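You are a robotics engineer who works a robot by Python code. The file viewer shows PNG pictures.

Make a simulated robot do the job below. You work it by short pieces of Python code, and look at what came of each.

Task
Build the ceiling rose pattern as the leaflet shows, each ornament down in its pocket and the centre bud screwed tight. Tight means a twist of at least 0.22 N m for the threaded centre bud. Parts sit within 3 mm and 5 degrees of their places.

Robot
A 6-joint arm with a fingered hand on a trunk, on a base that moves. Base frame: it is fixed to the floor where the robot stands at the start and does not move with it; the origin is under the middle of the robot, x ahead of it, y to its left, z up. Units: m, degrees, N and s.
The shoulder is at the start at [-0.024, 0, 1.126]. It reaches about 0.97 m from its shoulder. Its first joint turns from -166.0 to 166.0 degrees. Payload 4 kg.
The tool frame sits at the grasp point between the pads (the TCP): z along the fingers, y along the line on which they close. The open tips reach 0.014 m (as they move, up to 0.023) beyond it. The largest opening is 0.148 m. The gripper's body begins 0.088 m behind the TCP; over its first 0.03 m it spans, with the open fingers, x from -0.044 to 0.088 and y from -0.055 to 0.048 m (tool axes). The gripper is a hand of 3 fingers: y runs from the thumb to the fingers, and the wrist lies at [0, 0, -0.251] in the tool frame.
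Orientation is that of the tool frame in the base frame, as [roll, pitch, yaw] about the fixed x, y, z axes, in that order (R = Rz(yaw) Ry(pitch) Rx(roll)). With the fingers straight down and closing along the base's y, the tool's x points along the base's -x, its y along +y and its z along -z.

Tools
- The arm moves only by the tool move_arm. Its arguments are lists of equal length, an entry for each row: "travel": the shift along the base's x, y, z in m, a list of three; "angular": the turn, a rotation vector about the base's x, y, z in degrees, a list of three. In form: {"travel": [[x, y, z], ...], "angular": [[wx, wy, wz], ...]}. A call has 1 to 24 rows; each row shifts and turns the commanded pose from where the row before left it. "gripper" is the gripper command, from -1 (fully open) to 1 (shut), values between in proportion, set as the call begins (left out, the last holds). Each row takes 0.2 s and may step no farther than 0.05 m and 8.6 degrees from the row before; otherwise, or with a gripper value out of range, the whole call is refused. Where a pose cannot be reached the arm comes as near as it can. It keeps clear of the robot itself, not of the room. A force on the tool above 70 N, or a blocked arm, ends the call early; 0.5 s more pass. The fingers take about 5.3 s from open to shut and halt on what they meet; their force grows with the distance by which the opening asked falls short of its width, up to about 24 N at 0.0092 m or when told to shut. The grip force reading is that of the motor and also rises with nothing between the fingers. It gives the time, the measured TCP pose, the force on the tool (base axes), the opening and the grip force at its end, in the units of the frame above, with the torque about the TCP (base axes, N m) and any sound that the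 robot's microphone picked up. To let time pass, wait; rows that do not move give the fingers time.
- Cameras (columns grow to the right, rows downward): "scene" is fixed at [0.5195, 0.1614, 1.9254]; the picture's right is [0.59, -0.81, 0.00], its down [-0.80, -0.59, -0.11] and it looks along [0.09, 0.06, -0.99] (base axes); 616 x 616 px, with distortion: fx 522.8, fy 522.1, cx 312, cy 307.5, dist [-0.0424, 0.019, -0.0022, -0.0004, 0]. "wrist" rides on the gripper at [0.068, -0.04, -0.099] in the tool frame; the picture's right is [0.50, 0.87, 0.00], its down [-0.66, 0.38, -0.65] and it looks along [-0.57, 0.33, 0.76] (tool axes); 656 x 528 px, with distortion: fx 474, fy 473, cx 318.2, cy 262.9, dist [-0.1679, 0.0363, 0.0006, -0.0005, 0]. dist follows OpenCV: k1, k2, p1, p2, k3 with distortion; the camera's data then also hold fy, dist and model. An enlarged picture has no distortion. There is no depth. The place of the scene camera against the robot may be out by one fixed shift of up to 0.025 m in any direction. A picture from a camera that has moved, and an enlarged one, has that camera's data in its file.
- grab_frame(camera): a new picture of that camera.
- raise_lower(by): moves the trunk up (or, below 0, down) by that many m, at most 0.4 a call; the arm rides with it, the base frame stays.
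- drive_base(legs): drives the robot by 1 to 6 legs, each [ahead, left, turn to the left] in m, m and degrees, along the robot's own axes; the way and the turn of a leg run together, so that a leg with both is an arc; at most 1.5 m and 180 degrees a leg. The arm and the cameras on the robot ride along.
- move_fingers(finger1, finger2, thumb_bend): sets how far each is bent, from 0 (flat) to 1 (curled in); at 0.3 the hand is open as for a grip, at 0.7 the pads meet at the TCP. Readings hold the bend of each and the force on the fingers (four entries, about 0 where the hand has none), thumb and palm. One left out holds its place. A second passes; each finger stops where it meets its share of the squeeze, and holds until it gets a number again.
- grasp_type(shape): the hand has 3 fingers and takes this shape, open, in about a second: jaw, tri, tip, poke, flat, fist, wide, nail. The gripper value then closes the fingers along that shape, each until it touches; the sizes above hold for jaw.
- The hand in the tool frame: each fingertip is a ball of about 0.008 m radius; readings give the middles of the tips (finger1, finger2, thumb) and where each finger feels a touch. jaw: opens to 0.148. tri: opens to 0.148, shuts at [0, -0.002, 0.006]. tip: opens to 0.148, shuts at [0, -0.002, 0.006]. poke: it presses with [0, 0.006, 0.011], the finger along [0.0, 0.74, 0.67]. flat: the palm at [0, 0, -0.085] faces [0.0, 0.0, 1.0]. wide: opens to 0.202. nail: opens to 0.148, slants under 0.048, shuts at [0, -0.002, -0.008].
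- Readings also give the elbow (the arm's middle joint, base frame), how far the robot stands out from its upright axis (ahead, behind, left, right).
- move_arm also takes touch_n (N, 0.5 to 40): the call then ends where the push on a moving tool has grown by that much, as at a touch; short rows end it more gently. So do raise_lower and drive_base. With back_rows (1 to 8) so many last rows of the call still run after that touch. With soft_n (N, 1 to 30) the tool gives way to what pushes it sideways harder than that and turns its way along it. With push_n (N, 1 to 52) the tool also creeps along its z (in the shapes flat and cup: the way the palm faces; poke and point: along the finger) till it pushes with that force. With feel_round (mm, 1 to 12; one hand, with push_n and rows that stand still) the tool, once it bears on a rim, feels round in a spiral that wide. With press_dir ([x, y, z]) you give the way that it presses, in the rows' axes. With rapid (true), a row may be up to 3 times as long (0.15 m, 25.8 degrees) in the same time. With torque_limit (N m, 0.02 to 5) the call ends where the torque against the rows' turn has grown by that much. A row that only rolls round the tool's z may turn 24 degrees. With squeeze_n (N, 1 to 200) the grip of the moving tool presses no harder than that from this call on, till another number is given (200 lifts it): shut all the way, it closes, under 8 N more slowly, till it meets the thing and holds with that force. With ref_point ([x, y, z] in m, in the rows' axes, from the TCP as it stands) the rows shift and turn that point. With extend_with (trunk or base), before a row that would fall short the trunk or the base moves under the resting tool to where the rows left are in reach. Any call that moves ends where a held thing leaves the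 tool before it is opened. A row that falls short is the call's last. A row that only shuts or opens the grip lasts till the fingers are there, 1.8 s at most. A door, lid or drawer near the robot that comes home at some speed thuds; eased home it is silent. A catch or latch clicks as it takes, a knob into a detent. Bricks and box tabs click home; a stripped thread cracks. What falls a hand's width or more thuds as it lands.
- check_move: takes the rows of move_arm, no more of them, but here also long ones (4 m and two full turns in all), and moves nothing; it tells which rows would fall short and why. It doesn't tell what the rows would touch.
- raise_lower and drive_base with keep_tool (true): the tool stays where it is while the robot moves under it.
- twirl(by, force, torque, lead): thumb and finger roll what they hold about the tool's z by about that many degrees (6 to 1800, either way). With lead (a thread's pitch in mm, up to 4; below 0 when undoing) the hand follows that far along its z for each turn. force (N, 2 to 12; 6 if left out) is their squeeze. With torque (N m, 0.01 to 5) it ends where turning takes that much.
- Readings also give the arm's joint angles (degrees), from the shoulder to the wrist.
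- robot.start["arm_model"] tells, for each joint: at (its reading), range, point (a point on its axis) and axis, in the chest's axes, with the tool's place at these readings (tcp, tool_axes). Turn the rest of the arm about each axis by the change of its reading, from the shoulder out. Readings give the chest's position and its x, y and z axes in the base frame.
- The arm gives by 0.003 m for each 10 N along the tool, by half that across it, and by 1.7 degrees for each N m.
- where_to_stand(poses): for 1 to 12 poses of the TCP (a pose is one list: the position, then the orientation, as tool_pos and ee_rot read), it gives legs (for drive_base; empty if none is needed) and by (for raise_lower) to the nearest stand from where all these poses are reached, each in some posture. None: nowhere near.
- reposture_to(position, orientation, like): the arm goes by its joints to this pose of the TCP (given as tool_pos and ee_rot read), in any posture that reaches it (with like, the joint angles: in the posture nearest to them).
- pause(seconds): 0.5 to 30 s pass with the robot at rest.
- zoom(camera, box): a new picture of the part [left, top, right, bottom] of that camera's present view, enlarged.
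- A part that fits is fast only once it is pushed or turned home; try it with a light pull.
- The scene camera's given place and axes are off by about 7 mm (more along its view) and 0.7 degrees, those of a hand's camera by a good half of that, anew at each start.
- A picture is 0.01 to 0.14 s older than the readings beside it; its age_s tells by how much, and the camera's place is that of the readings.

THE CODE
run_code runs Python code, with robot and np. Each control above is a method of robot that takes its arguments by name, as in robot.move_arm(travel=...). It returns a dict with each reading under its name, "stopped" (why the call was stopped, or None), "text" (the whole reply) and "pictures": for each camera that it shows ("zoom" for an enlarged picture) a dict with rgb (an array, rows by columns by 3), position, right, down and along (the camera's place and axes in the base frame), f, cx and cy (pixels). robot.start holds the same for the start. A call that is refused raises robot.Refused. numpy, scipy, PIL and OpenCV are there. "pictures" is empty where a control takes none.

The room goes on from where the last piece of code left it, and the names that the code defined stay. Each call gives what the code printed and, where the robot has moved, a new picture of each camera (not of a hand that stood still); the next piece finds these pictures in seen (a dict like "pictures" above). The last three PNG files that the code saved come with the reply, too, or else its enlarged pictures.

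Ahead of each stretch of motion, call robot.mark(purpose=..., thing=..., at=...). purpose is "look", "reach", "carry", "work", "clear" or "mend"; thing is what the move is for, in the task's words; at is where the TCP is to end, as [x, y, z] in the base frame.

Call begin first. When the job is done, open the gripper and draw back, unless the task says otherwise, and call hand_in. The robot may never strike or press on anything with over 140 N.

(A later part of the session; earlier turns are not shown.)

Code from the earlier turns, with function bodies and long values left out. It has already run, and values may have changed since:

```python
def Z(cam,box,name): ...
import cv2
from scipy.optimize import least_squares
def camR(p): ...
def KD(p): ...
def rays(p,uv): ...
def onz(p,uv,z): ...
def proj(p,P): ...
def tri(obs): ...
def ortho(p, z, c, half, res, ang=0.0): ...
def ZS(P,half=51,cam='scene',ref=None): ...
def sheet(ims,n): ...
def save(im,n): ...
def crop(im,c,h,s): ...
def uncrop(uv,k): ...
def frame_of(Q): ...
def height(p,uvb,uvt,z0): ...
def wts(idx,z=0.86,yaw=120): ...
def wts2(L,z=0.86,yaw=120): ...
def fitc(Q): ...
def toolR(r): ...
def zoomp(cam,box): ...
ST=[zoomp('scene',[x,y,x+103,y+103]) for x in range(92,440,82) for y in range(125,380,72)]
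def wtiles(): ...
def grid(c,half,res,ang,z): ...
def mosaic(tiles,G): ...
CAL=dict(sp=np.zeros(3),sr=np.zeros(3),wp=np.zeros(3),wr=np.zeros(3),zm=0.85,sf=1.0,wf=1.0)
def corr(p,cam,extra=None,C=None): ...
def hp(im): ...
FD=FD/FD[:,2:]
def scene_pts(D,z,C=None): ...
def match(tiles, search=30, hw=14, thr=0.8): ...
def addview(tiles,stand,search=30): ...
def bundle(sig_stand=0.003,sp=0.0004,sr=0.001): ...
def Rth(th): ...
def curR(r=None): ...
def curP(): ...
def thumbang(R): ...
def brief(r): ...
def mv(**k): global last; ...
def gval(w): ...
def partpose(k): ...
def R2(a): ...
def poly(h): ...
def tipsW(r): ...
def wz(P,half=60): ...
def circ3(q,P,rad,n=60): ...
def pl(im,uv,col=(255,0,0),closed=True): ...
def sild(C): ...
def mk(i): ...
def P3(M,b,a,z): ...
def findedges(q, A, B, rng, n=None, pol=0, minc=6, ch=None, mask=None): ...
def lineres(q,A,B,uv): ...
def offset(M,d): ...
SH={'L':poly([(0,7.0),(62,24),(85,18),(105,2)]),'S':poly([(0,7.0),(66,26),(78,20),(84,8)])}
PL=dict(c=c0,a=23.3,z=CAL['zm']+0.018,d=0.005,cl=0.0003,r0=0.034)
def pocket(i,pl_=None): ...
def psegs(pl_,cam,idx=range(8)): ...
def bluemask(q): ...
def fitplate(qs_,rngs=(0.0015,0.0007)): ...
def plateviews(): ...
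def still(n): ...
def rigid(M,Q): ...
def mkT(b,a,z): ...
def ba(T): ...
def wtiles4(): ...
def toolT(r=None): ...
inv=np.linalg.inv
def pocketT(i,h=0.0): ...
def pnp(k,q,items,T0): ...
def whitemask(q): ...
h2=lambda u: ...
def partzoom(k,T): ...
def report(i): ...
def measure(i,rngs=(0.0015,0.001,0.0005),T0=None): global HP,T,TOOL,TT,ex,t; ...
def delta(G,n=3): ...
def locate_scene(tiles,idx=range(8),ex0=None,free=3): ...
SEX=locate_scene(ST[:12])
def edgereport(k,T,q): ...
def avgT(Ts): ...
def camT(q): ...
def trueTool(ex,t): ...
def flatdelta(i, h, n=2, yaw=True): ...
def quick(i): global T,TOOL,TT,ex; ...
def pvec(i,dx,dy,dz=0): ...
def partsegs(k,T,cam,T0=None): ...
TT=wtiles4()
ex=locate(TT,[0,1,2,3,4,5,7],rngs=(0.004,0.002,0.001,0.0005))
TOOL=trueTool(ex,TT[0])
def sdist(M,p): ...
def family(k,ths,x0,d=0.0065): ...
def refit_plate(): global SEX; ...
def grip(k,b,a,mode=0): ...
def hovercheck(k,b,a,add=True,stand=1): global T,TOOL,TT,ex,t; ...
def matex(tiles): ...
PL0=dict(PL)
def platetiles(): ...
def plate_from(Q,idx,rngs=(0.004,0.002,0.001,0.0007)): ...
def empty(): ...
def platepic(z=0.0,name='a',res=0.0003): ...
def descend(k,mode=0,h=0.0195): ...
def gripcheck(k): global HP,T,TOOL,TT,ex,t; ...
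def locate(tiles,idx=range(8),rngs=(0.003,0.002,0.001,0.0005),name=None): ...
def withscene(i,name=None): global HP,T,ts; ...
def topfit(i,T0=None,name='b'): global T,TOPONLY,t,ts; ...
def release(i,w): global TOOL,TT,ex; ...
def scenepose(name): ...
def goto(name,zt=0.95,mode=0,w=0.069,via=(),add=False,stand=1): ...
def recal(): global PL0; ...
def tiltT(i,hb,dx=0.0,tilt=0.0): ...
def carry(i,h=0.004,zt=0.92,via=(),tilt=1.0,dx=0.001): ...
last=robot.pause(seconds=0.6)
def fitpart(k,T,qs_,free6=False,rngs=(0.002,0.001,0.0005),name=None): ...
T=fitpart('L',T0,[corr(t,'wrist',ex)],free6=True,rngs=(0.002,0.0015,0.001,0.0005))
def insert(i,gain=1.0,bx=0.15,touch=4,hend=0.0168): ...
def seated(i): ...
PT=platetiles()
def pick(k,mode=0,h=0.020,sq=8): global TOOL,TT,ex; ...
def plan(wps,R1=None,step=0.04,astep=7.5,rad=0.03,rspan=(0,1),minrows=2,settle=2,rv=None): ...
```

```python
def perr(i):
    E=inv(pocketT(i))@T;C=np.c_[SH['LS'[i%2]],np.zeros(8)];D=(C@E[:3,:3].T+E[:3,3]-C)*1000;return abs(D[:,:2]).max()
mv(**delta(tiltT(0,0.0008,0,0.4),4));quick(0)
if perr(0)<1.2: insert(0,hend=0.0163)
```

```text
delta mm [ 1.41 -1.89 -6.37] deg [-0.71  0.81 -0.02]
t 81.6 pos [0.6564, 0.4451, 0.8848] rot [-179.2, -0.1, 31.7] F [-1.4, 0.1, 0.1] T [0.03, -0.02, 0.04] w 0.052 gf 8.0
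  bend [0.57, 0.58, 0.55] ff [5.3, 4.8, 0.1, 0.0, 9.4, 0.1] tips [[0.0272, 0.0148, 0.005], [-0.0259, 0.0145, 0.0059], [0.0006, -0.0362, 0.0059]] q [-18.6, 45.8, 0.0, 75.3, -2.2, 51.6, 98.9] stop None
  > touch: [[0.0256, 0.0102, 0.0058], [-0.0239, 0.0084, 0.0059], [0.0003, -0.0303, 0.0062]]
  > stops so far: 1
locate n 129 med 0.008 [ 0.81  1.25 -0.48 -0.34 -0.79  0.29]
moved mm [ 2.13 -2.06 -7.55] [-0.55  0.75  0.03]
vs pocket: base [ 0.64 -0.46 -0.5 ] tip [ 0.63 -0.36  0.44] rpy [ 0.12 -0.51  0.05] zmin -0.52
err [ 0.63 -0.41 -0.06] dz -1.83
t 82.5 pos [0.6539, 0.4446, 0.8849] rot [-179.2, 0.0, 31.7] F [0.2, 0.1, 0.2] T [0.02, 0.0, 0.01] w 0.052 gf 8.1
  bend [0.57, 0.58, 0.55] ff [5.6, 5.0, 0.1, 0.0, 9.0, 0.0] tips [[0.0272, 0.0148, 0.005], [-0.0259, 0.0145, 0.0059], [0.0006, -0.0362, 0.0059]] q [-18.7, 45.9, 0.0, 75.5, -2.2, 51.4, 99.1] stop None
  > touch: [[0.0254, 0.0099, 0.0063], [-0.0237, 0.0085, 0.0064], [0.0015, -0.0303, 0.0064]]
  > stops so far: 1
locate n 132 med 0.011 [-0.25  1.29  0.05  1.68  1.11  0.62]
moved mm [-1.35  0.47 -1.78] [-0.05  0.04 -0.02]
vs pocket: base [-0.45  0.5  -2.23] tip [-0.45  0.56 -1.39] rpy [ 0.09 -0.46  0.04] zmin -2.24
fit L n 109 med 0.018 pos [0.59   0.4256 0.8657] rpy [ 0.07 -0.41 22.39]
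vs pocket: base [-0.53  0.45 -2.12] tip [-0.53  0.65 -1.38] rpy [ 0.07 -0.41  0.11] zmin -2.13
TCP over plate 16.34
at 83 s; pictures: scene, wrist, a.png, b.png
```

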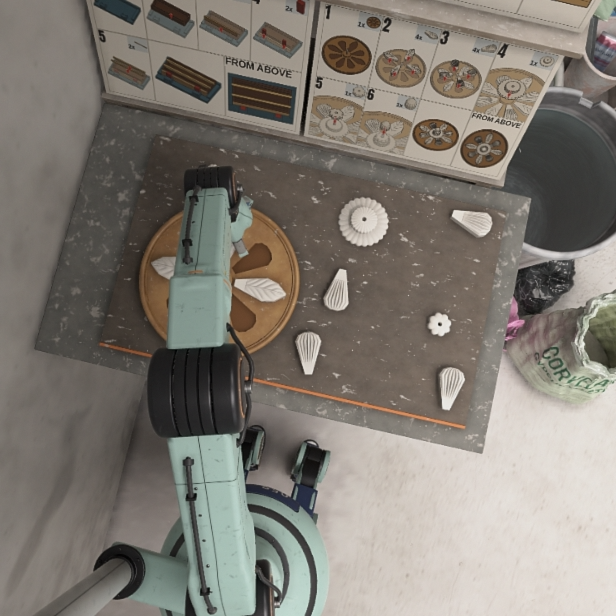

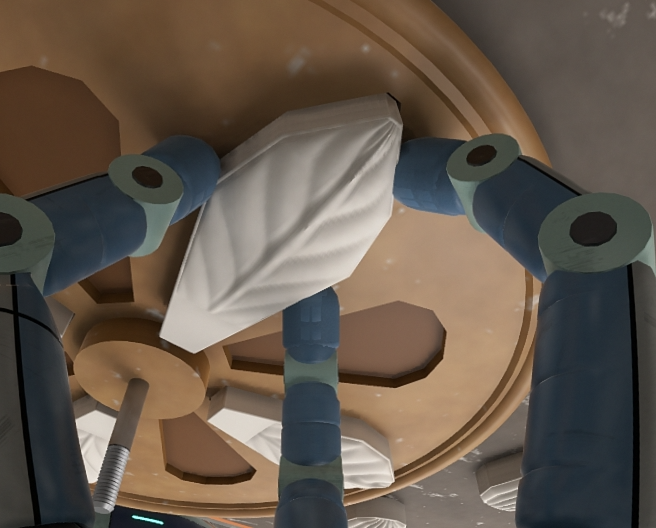

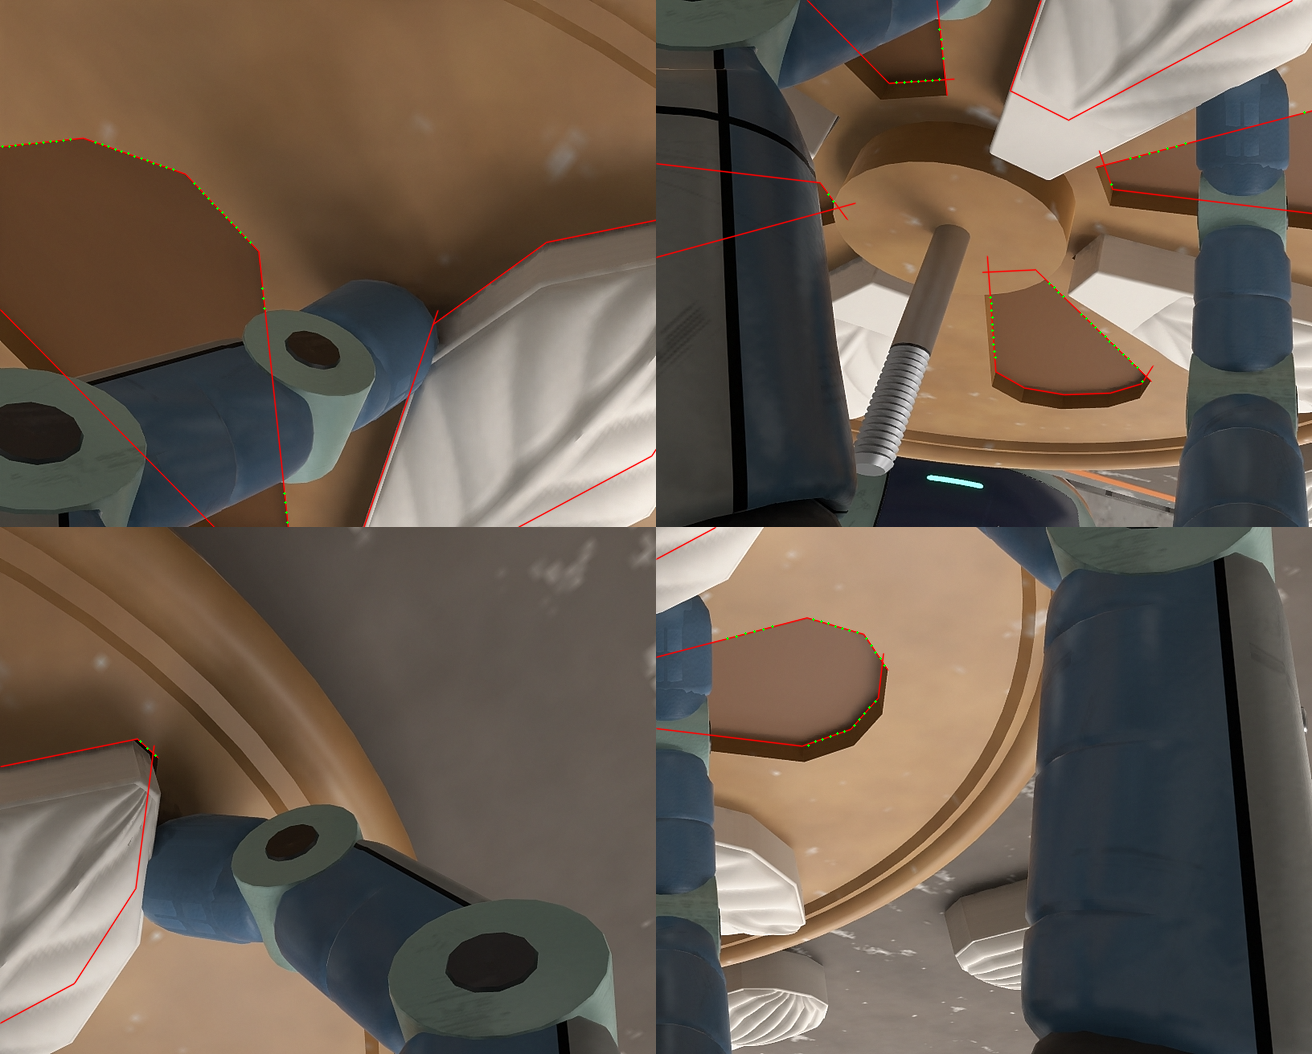

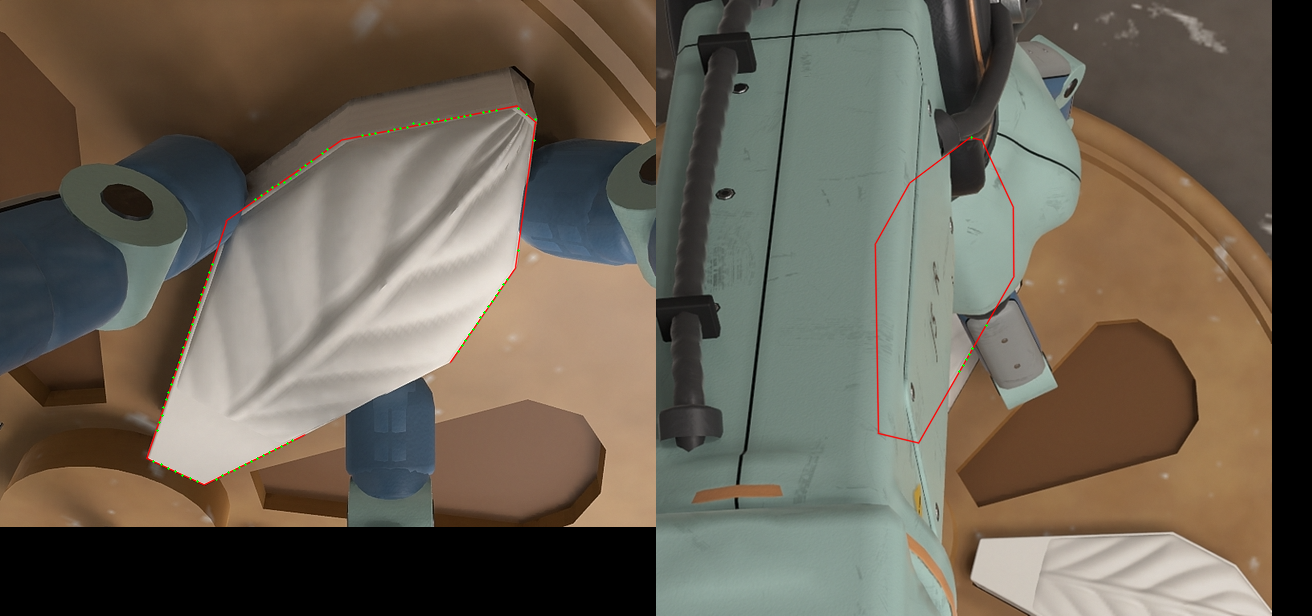

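```python
release(0,0.061)
if seated(0): goto('S3',zt=0.935,mode=1,w=0.064)
PT=platetiles();plate_from([corr(x,'scene',SEX) for x in PT],empty(),(0.002,0.001,0.0007));platepic(0.0107)
```

```text
t 84.1 pos [0.6546, 0.444, 0.8864] rot [-179.2, 0.0, 31.7] F [-0.2, -0.9, -0.5] T [0.0, 0.0, 0.0] w 0.0581 gf 0.0
  bend [0.55, 0.56, 0.54] ff [0.0, 0.0, 0.1, 0.0, 0.3, 0.1] tips [[0.0313, 0.0175, 0.0058], [-0.0304, 0.0171, 0.006], [-0.0004, -0.0377, 0.006]] q [-18.6, 45.8, 0.0, 75.5, -2.2, 51.4, 98.9] stop None
  > stops so far: 1
locate n 131 med 0.011 [ 0.52  1.37 -0.24  1.07  0.24 -1.24]
fit L n 124 med 0.03 pos [0.5904 0.4257 0.8636] rpy [ 0.57 -0.51 21.86]
vs pocket: base [-0.1   0.35 -4.23] tip [-0.1  -0.42 -3.3 ] rpy [ 0.57 -0.51 -0.42] zmin -4.3
TCP over plate 17.17
plate n 130 med 0.013 [559.22 412.56] 22.24 from start mm [  2.98 -10.34] -0.77
at 84 s; pictures: scene, wrist, b.png, a.png
```

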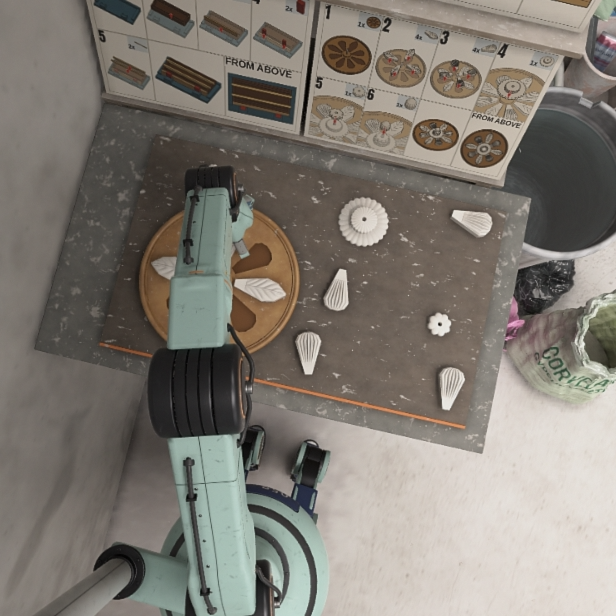

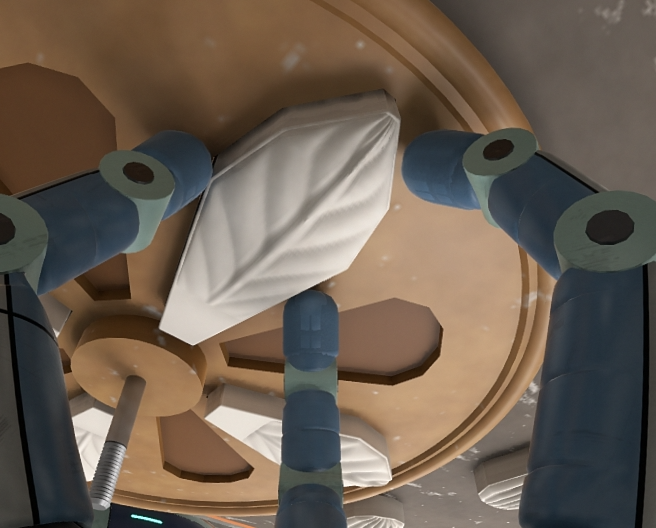

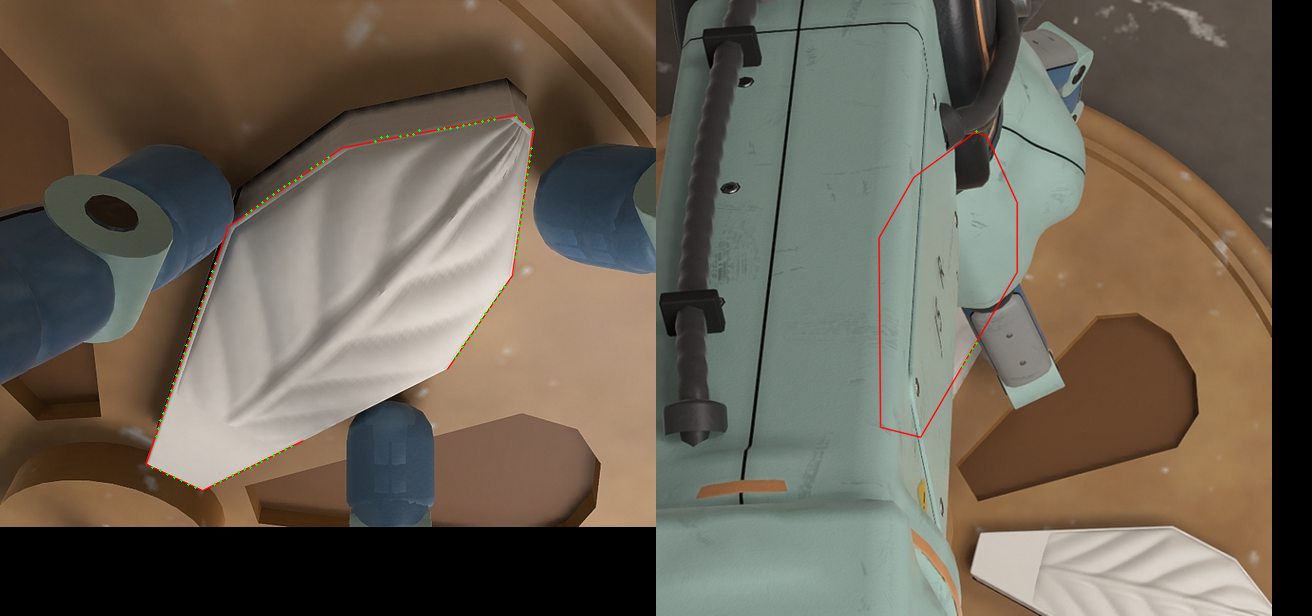

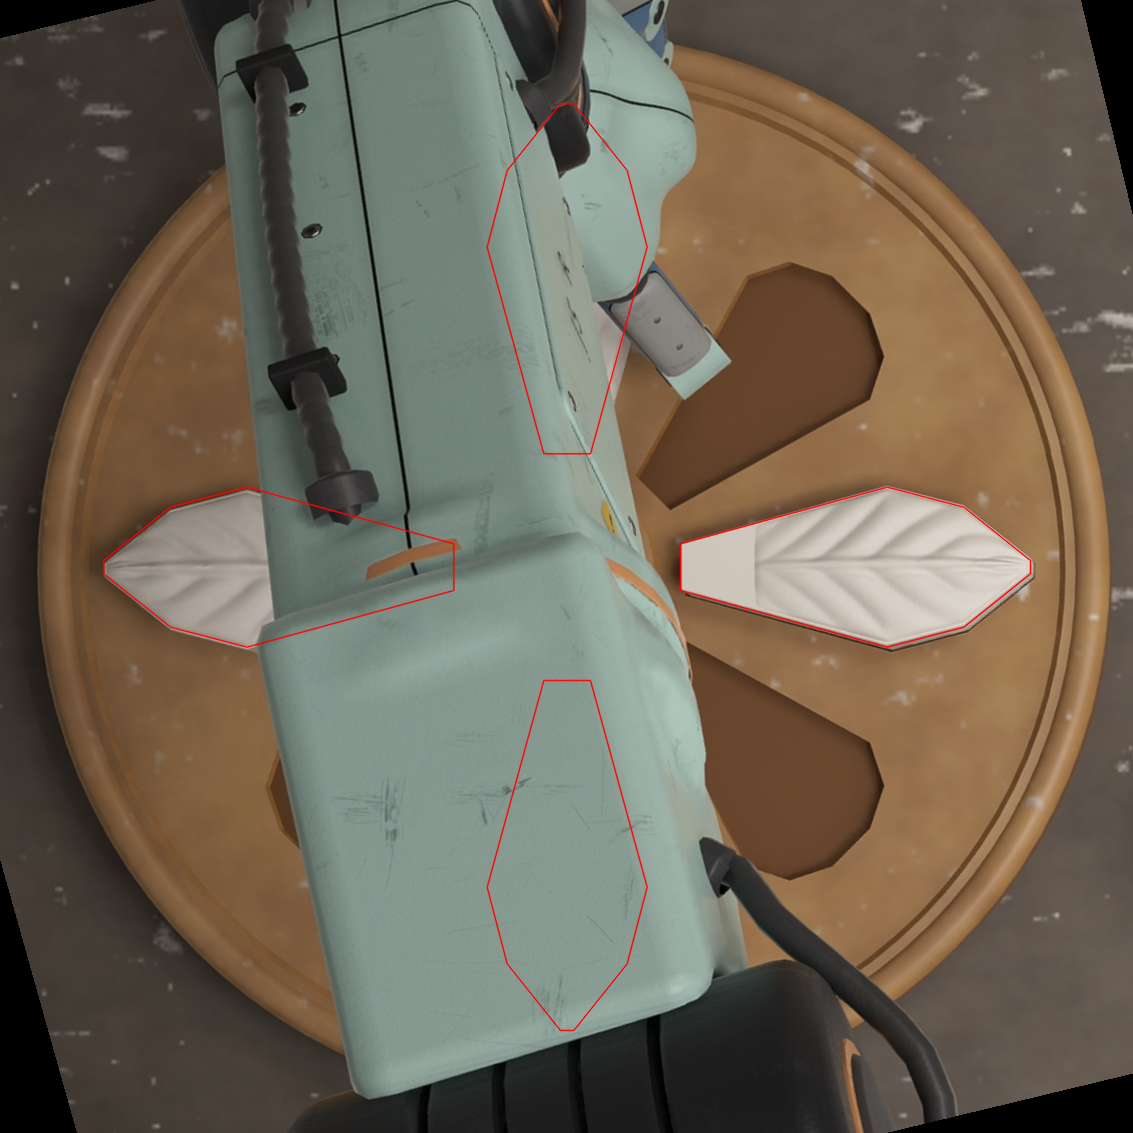

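```python
mv(**still(1),gripper=gval(0.066))
TT=wtiles4();ex=locate(TT,empty());TOOL=trueTool(ex,TT[0]);topfit(0,pocketT(0,-0.0043))
if seated(0):
    goto('S3',zt=0.935,mode=1,w=0.066)
    PT=platetiles();plate_from([corr(x,'scene',SEX) for x in PT],empty(),(0.002,0.001,0.0007));platepic(0.0107)
```

```text
t 84.7 pos [0.6547, 0.444, 0.8864] rot [-179.2, 0.0, 31.7] F [-0.3, -0.9, -0.4] T [0.01, 0.02, -0.01] w 0.0654 gf 0.1
  bend [0.53, 0.53, 0.52] ff [0.1, 0.0, 0.0, 0.1, 0.0, 0.1] tips [[0.0354, 0.0199, 0.0063], [-0.0352, 0.0198, 0.0063], [0.0001, -0.0414, 0.006]] q [-18.6, 45.8, 0.0, 75.5, -2.2, 51.4, 98.9] stop None
  > mean force: [-0.29, 0.54, 0.43]
  > stops so far: 1
locate n 136 med 0.012 [ 0.64  1.25 -0.2   1.24  0.27 -2.05]
fit L n 124 med 0.027 pos [0.5905 0.4257 0.8636] rpy [ 0.6  -0.52 21.85]
vs pocket: base [-0.05  0.33 -4.22] tip [-0.05 -0.37 -3.26] rpy [ 0.6  -0.52 -0.38] zmin -4.3
TCP over plate 17.2
at 85 s; pictures: scene, wrist, b.png
```

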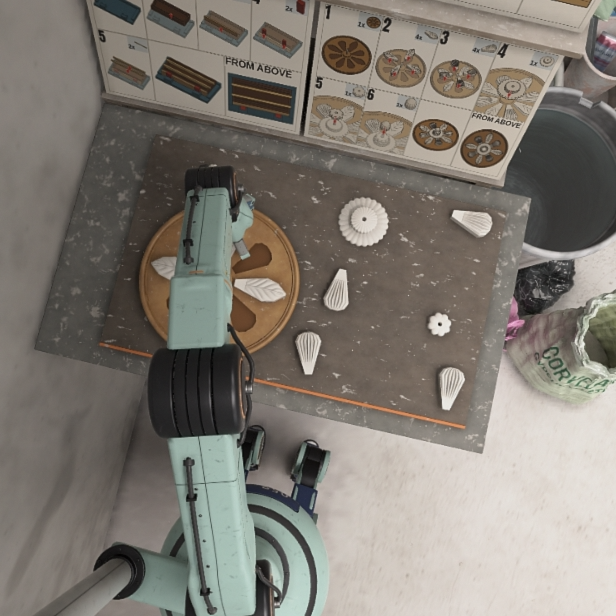

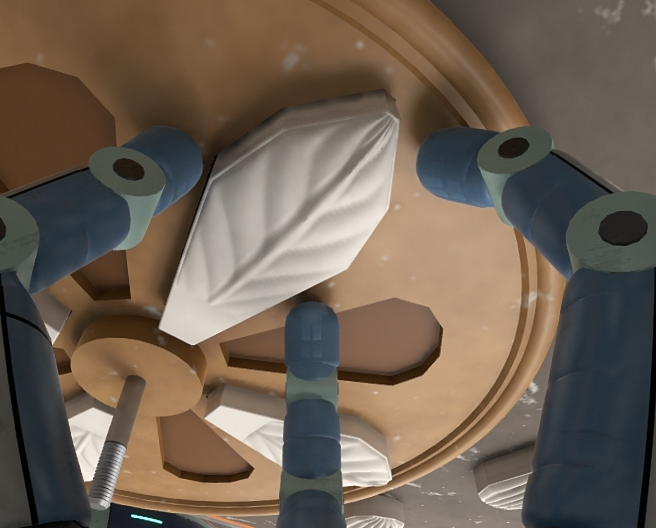

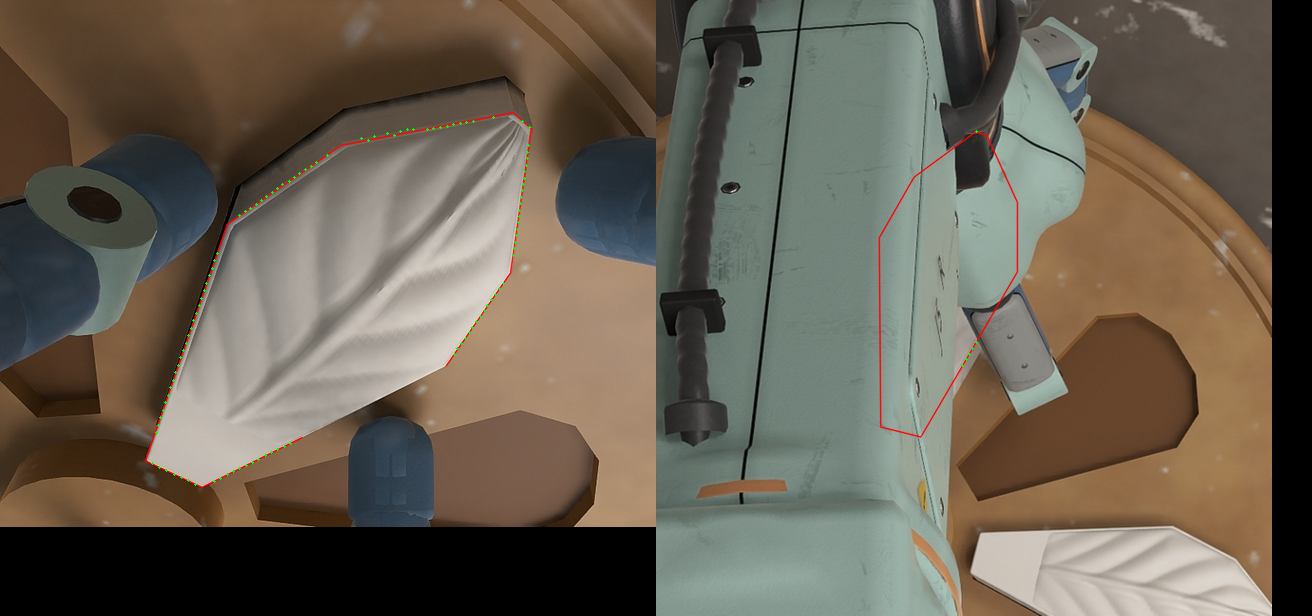

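```python
def seated(i):
    E=inv(pocketT(i))@T;z=(np.c_[SH['LS'[i%2]],np.zeros(8)]@E[:3,:3].T+E[:3,3])[:,2];return z.max()<-0.0028
goto('S3',zt=0.935,mode=1,w=0.066)
PT=platetiles();plate_from([corr(x,'scene',SEX) for x in PT],empty(),(0.002,0.001,0.0007));platepic(0.0107)
```

```text
fit S n 111 med 0.088 pos [ 0.613  -0.1072  0.8509] rpy [ 0.    0.   23.02]
t 88.8 pos [0.669, -0.084, 0.8947] rot [179.7, -0.1, 52.8] F [-0.6, 0.7, -0.4] T [0.02, 0.06, 0.01] w 0.0656 gf 0.1
  bend [0.53, 0.53, 0.52] ff [0.0, 0.0, 0.0, 0.0, 0.0, 0.0] tips [[0.0354, 0.0199, 0.0063], [-0.0352, 0.0198, 0.0063], [0.0001, -0.0414, 0.006]] q [36.7, 32.4, 0.0, 103.3, 7.4, 38.1, 15.7] stop None
  > mean force: [0.28, -0.09, 0.15]
  > stops so far: 1
mat n 13 med 0.019 [-0.02  2.26 -0.16  0.75  0.81  0.62]
fit S n 170 med 0.072 pos [ 0.613  -0.1076  0.8509] rpy [ 0.    0.   23.32]
TCP in part [0.0605 0.0013 0.0452] 119.58335796091012
plate n 291 med 0.04 [559.15 412.53] 22.28 from start mm [  2.91 -10.37] -0.73
at 89 s; pictures: scene, wrist, c.png, b.png, a.png
```

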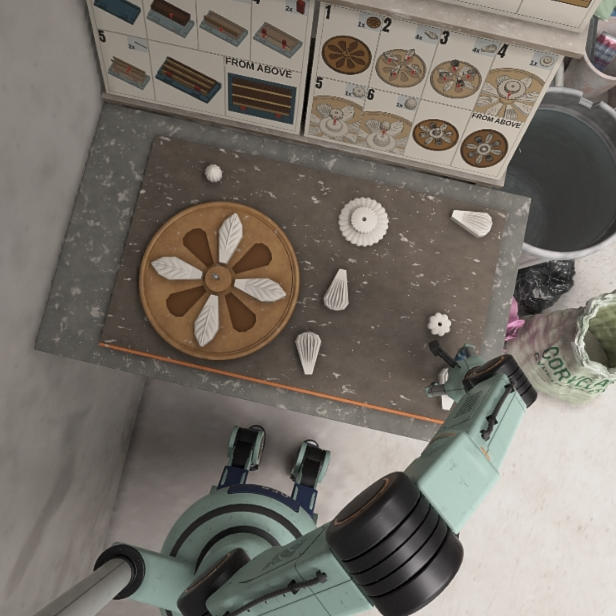

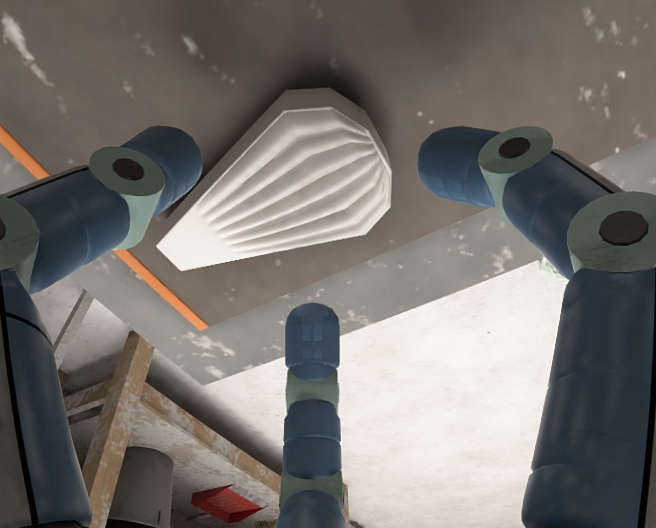

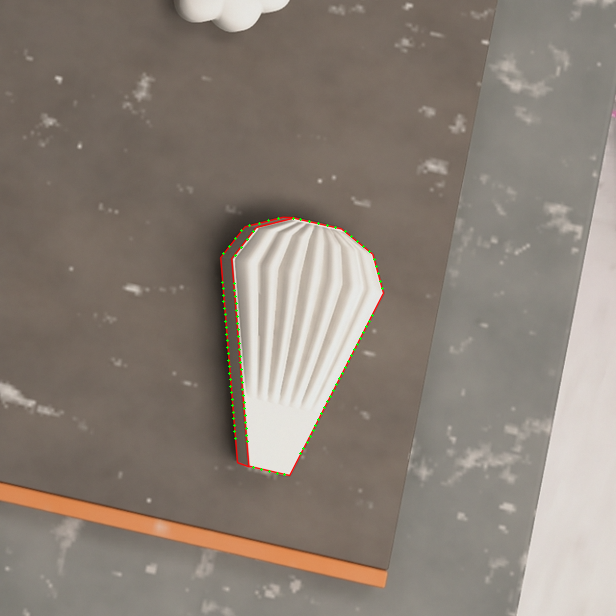

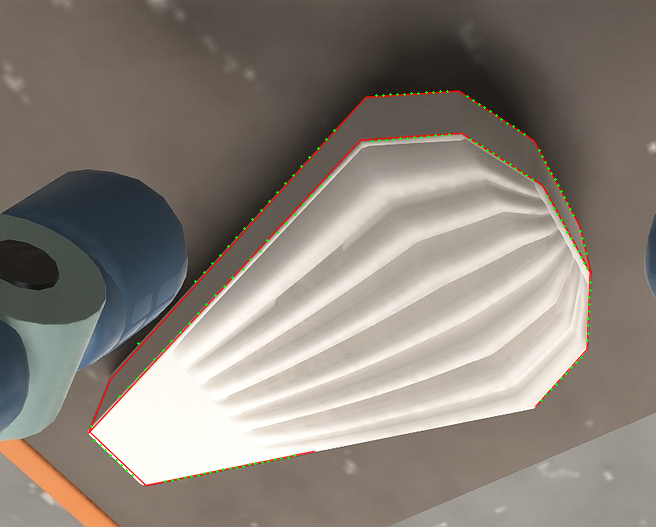

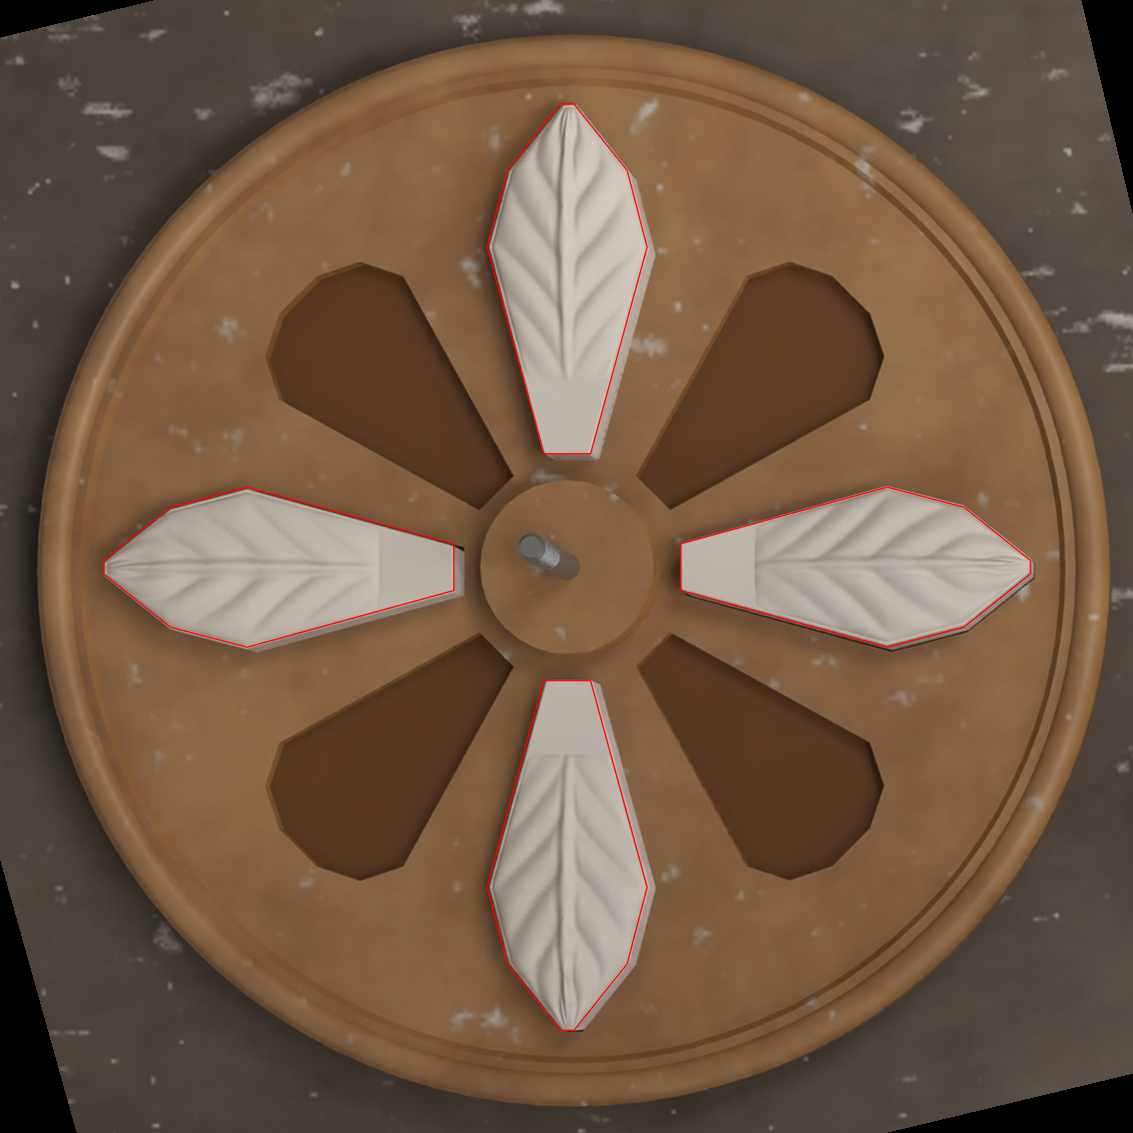

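```python
PRES=0.0003
GP=grid(PL0['c'],0.17,PRES,PL0['a'],PL0['z']);MP=mosaic([corr(x,'scene',SEX) for x in ST],GP)[0];HPl=hp(MP)
fm=np.zeros(MP.shape[:2],np.uint8);cc=int(round(0.17/PRES));cv2.circle(fm,(cc,cc),int(0.1435/PRES),1,-1);cv2.circle(fm,(cc,cc),int(0.034/PRES),0,-1)
for i in range(8):
    Q=(offset(SH['LS'[i%2]],0.0052)+[0.034,0])@R2(45*i).T;cv2.fillPoly(fm,[np.c_[(0.17-Q[:,1])/PRES,(0.17-Q[:,0])/PRES].astype(np.int32)],0)
PF=cv2.goodFeaturesToTrack(HPl,160,0.004,12,mask=fm,blockSize=7).reshape(-1,2).astype(int);print(len(PF))
def pworld(u,v):
    L=np.c_[0.17-np.ravel(v)*PRES,0.17-np.ravel(u)*PRES];return P3(L,PL['c'],PL['a'],PL['z'])
def pmatch(tiles,ex,search=6,hw=11,thr=0.72):
    Q=[corr(x,'wrist',ex) for x in tiles];PW=pworld(PF[:,0],PF[:,1]);n=hw+search+8;jj,ii=np.meshgrid(np.arange(-n,n+1),np.arange(-n,n+1));M=[];out=[]
    for q in Q:
        uv=proj(q,PW);H,W=q['rgb'].shape[:2];M.append(np.minimum(np.minimum(uv[:,0],W-uv[:,0]),np.minimum(uv[:,1],H-uv[:,1]))*((PW-q['position'])@q['along']>0.02))
    M=np.array(M)
    for i,(u,v) in enumerate(PF):
        k=M[:,i].argmax()
        if M[k,i]<15: continue
        q=Q[k];uv=proj(q,pworld(u+jj,v+ii)).reshape(2*n+1,2*n+1,2).astype(np.float32)
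        w=hp(cv2.remap(q['rgb'],uv[...,0],uv[...,1],cv2.INTER_LINEAR,borderMode=cv2.BORDER_REPLICATE))[8:-8,8:-8]
        c=cv2.matchTemplate(w,HPl[v-hw:v+hw+1,u-hw:u+hw+1],cv2.TM_CCOEFF_NORMED);y,x=np.unravel_index(c.argmax(),c.shape)
        if c[y,x]<thr or min(x,y)==0 or max(x,y)==2*search: continue
        dx=0.5*(c[y,x-1]-c[y,x+1])/(c[y,x-1]-2*c[y,x]+c[y,x+1]);dy=0.5*(c[y-1,x]-c[y+1,x])/(c[y-1,x]-2*c[y,x]+c[y+1,x])
        d=(pworld(u+x+dx-search,v+y+dy-search)[0]-q['position'])@camR(q);out.append([*PW[i],d[0]/d[2],d[1]/d[2]])
    return np.array(out).reshape(-1,5)
def chroma(q):
    im=cv2.GaussianBlur(q['rgb'].astype(np.float32),(0,0),0.7);c=(255*im[...,2]/(im[...,0]+4)).clip(0,255);return dict(q,rgb=np.repeat(c[...,None],3,2))
def locate(tiles,idx=range(8),rngs=(0.003,0.0015,0.0007),name=None):
    idx=list(idx);ex=np.zeros(6);bm=[bluemask(x) for x in tiles];masks=[whitemask(x)|b_ for x,b_ in zip(tiles,bm)];ch=[chroma(x) for x in tiles]
    m=match(tiles,12);mm=np.c_[scene_pts(FD,CAL['zm'])[m[:,0].astype(int)],m[:,1:3]/CAL['wf']] if len(m) else np.zeros((0,5))
    pm=pmatch(tiles,ex,16,thr=0.78)
    def pres(x,F):
        q=corr(tiles[0],'wrist',x);c=(F[:,:3]-q['position'])@camR(q);return ((c[:,:2]/c[:,2:]-F[:,3:])*c[:,2:]).ravel()*1000
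    if len(pm)+len(mm)>=5:
        for loss,fs in (('soft_l1',0.3),('cauchy',0.15)): ex=least_squares(lambda x:np.r_[pres(x,pm),pres(x,mm)*0.5,x[:3]*50,x[3:]*80],ex,loss=loss,f_scale=fs,x_scale=0.001).x
        rngs=(0.0012,0.0006)
    for rg in rngs:
        Q=[corr(x,'wrist',ex) for x in tiles];S1=psegs(PL,Q[0]['position'],idx);S2=[s for s in psegs(PL,Q[0]['position'],[j for j in range(8) if j not in idx]) if not s[2]]
        ok=lambda q,A,B:min((A-q['position'])@q['along'],(B-q['position'])@q['along'])>0.03
        px=lambda q,A:max(2,rg*q['f']/np.linalg.norm(A-q['position']))
        obs=[[findedges(q,A,B,px(q,A),pol=1,mask=m_,minc=5) if (not w or rg<0.002) and ok(q,A,B) else [] for A,B,w in S1]+[findedges(dict(q,rgb=c_['rgb']),A,B,px(q,A),pol=-1,mask=b_,minc=20) if ok(q,A,B) and rg<0.002 else [] for A,B,w in S2] for q,m_,b_,c_ in zip(Q,masks,bm,ch)]
        S=[(A,B,0.5 if w else 1) for A,B,w in S1]+[(A,B,0.4) for A,B,w in S2];pm=pmatch(tiles,ex,5)
        def res(x):
            Q=[corr(y,'wrist',x) for y in tiles]
            return np.concatenate([lineres(q,A,B,o)*1000*w for q,ob in zip(Q,obs) for (A,B,w),o in zip(S,ob) if len(o)]+[pres(x,pm),pres(x,mm)*0.3,x[:3]*30,x[3:]*40])
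        s=least_squares(res,ex,loss='cauchy',f_scale=rg*200,x_scale=0.001);ex=s.x
    md=lambda F:round(float(np.median(abs(pres(ex,F)))),3) if len(F) else None
    print('locate n',len(s.fun),'med',round(np.median(abs(s.fun)),3),'speck',len(pm),md(pm),'mat',len(mm),md(mm),(ex*1000).round(2))
    return ex
pick('S',mode=1,h=0.0205)
```

```text
123
d [  0.0416  -1.3783 -24.6746] [-0.0088  0.2164  0.4164]
t 90.4 pos [0.6681, -0.0827, 0.8737] rot [179.8, -0.1, 53.3] F [-0.4, 0.6, 0.1] T [-0.01, 0.01, 0.01] w 0.0656 gf 0.1
  bend [0.53, 0.53, 0.52] ff [0.1, 0.1, 0.0, 0.0, 0.1, 0.1] tips [[0.0354, 0.0199, 0.0063], [-0.0352, 0.0198, 0.0063], [0.0001, -0.0414, 0.006]] q [36.5, 35.0, 0.0, 103.4, 7.8, 35.5, 14.8] stop None
  > stops so far: 1
mat n 9 med 0.014 [-0.06  1.01  0.13  0.91 -0.1   0.3 ]
height error mm -1.79 [0.152, 0.0416, 1.1304]
t 91.9 pos [0.6682, -0.0839, 0.8713] rot [179.8, -0.1, 53.3] F [-0.3, -0.2, -0.4] T [0.01, -0.02, -0.01] w 0.0445 gf 7.9
  bend [0.58, 0.58, 0.58] ff [6.8, 7.1, 0.0, 0.0, 7.0, 0.1] tips [[0.0255, 0.0148, 0.0055], [-0.0259, 0.0148, 0.0059], [-0.0002, -0.0286, 0.0062]] q [36.5, 35.1, 0.0, 103.4, 7.9, 35.3, 14.7] stop None
  > mean force: [0.08, 0.15, -0.05]
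  > touch: [[0.0209, 0.0111, 0.0043], [-0.0218, 0.0116, 0.0061], [-0.0012, -0.0239, 0.0055]]
  > stops so far: 1
mat n 9 med 0.022 [ 0.27  2.2   0.18  0.07  0.2  -0.7 ]
fit S n 108 med 0.094 pos [ 0.6133 -0.1083  0.8512] rpy [ 0.    0.   23.18]
fit S n 111 med 0.019 pos [ 0.6133 -0.1074  0.8518] rpy [ 0.62 -0.42 23.04]
TCP in part [0.06   0.0016 0.0192] 120.3476841155412
at 92 s; pictures: scene, wrist, b.png
```

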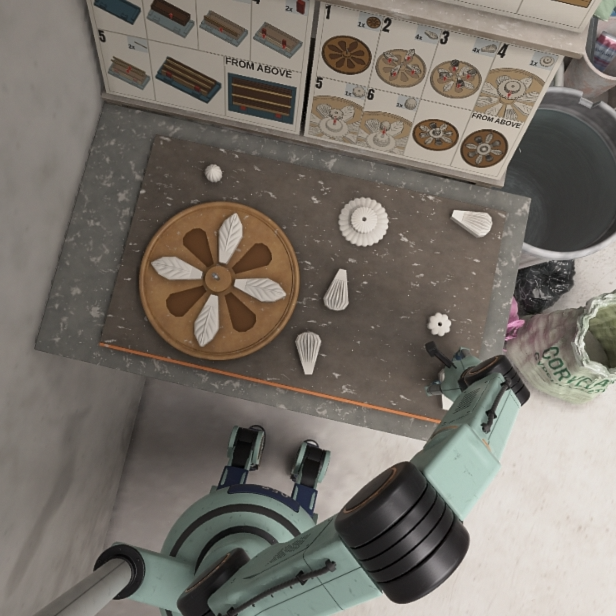

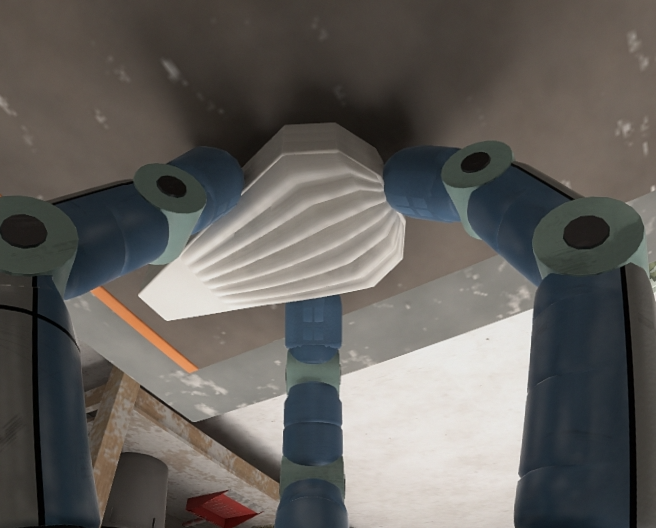

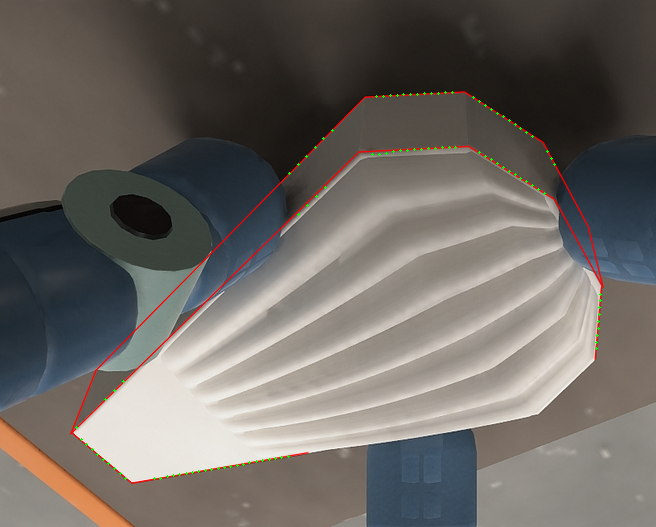

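```python
carry(7,h=0.005,zt=0.93,dx=0.0,tilt=0.3);measure(7,rngs=(0.002,0.0015,0.001,0.0005));withscene(7,'b')
```

```text
t 96.4 pos [0.6456, 0.3778, 0.8925] rot [179.3, 0.5, 7.9] F [-0.7, 0.9, -0.3] T [-0.01, -0.01, 0.01] w 0.0444 gf 7.5
  bend [0.58, 0.58, 0.58] ff [6.3, 7.5, 0.1, 0.1, 7.8, 0.0] tips [[0.0255, 0.0148, 0.0055], [-0.0259, 0.0148, 0.0059], [-0.0002, -0.0286, 0.0062]] q [-14.4, 39.1, 0.0, 87.7, -3.1, 46.6, 119.4] stop None
  > mean force: [0.18, -0.01, -0.24]
  > touch: [[0.0213, 0.0124, 0.0052], [-0.0216, 0.0112, 0.0069], [-0.001, -0.0246, 0.0055]]
  > stops so far: 1
locate n 251 med 0.014 speck 27 0.02 mat 17 0.036 [ 0.63  0.88  0.19  1.36 -1.34 -0.51]
fit S n 117 med 0.029 pos [0.5897 0.3999 0.8729] rpy [  0.16   0.22 -22.87]
in-hand change mm [-0.32  0.06 -0.24] [ 0.24  0.26 -0.48]
vs pocket: base [-0.91  0.16  5.01] tip [-0.91 -0.07  4.7 ] rpy [ 0.16  0.22 -0.15] zmin 4.66
fit S n 127 med 0.03 pos [0.5897 0.3999 0.8728] rpy [ -0.09   0.26 -22.91]
vs pocket: base [-0.94  0.11  4.97] tip [-0.95 -0.18  4.59] rpy [-0.09  0.26 -0.2 ] zmin 4.57
at 96 s; pictures: scene, wrist, b.png
```

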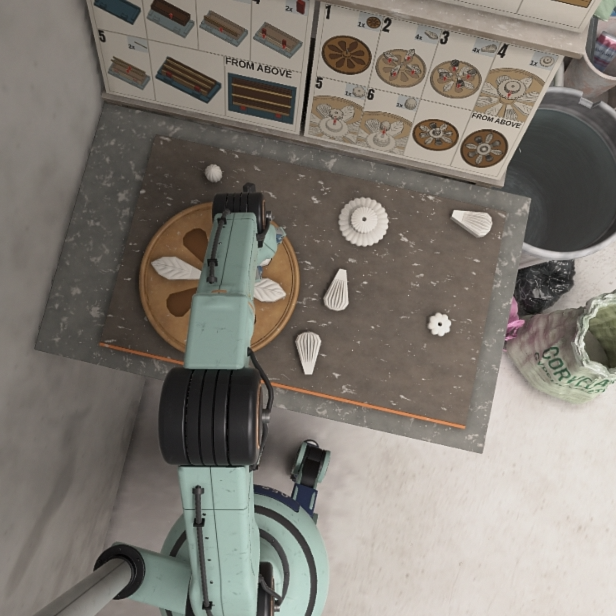

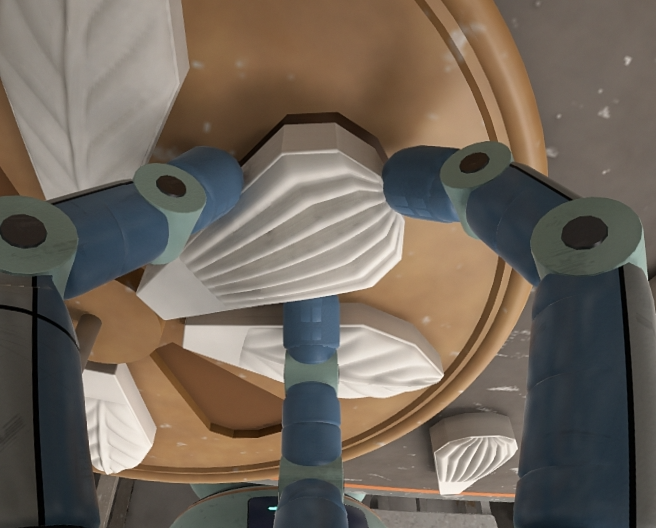

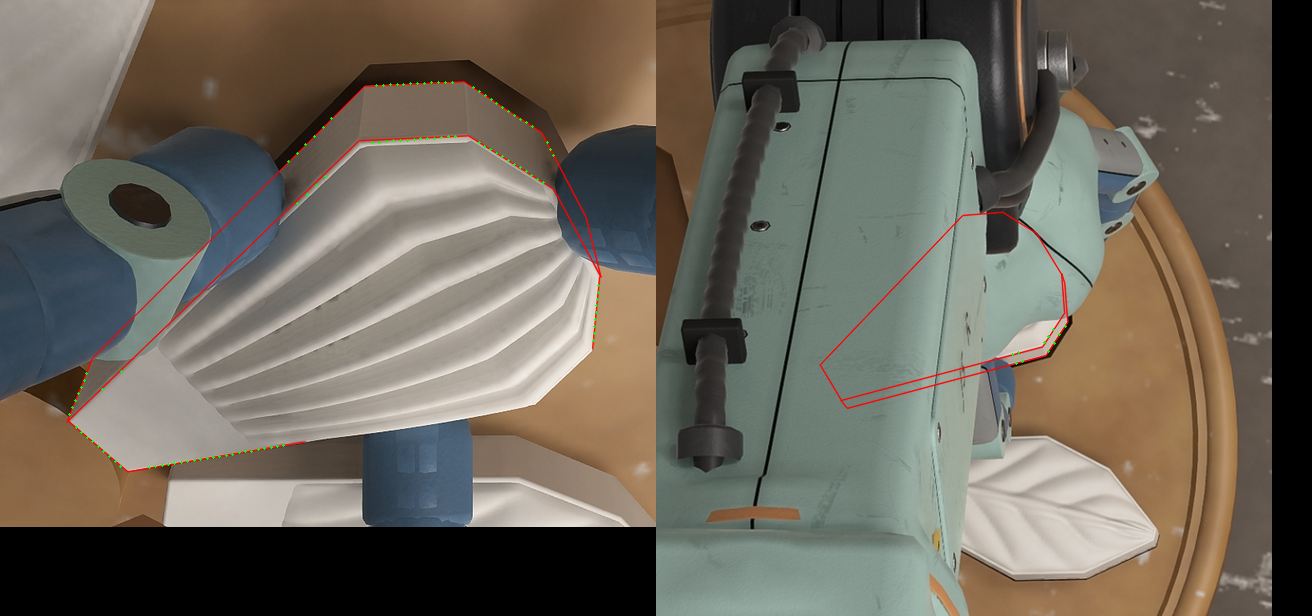

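```python
mv(**flatdelta(7,0.0012,3));quick(7)
if perr(7)<1.3: insert(7,hend=0.0165)
```

```text
delta mm [ 0.91 -0.27 -3.53] yaw 0.2
t 97.4 pos [0.6473, 0.3788, 0.8883] rot [179.3, 0.5, 7.9] F [-0.1, -0.4, -0.6] T [0.0, 0.01, -0.02] w 0.0444 gf 7.8
  bend [0.58, 0.58, 0.58] ff [6.3, 7.4, 0.1, 0.0, 7.8, 0.0] tips [[0.0255, 0.0148, 0.0055], [-0.0259, 0.0148, 0.0059], [-0.0002, -0.0286, 0.0062]] q [-14.3, 39.6, 0.0, 87.5, -3.1, 46.4, 119.3] stop None
  > touch: [[0.0207, 0.0118, 0.0046], [-0.0223, 0.0108, 0.0061], [-0.001, -0.0245, 0.0061]]
  > stops so far: 1
locate n 233 med 0.02 speck 30 0.034 mat 16 0.053 [ 0.07  1.17 -0.82 -0.38  1.97 -0.74]
moved mm [ 1.27 -0.13 -3.72] [-0.01 -0.01  0.01]
vs pocket: base [0.29 0.47 1.23] tip [0.28 0.19 0.87] rpy [-0.09  0.24 -0.19] zmin 0.86
err [0.28 0.3  1.01] dz -4.06
t 98.9 pos [0.6463, 0.3764, 0.8849] rot [179.3, 0.5, 7.9] F [-0.1, 1.0, -1.2] T [0.0, 0.0, -0.01] w 0.0444 gf 8.3
  bend [0.58, 0.58, 0.58] ff [6.4, 6.8, 0.0, 0.1, 7.7, 0.0] tips [[0.0255, 0.0141, 0.0058], [-0.0259, 0.0148, 0.0059], [-0.0002, -0.0286, 0.0062]] q [-14.3, 39.9, 0.0, 87.7, -3.1, 45.9, 119.2] stop None
  > touch: [[0.0209, 0.0119, 0.0055], [-0.0211, 0.0104, 0.0059], [-0.0007, -0.0246, 0.0055]]
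  > stops so far: 1
locate n 216 med 0.011 speck 28 0.027 mat 13 0.031 [ 0.72  0.66 -0.81 -0.14  0.92 -0.95]
moved mm [-0.2  -0.87 -4.18] [ 0.01  0.02 -0.03]
vs pocket: base [ 0.43 -0.39 -2.93] tip [ 0.43 -0.7  -3.32] rpy [-0.09  0.26 -0.21] zmin -3.33
fit S n 81 med 0.023 pos [0.5905 0.3987 0.8652] rpy [ -0.06   0.88 -22.78]
vs pocket: base [ 0.29 -0.62 -2.65] tip [ 0.28 -0.71 -3.95] rpy [-0.06  0.88 -0.06] zmin -3.96
TCP over plate 16.38
at 99 s; pictures: scene, wrist, b.png
```

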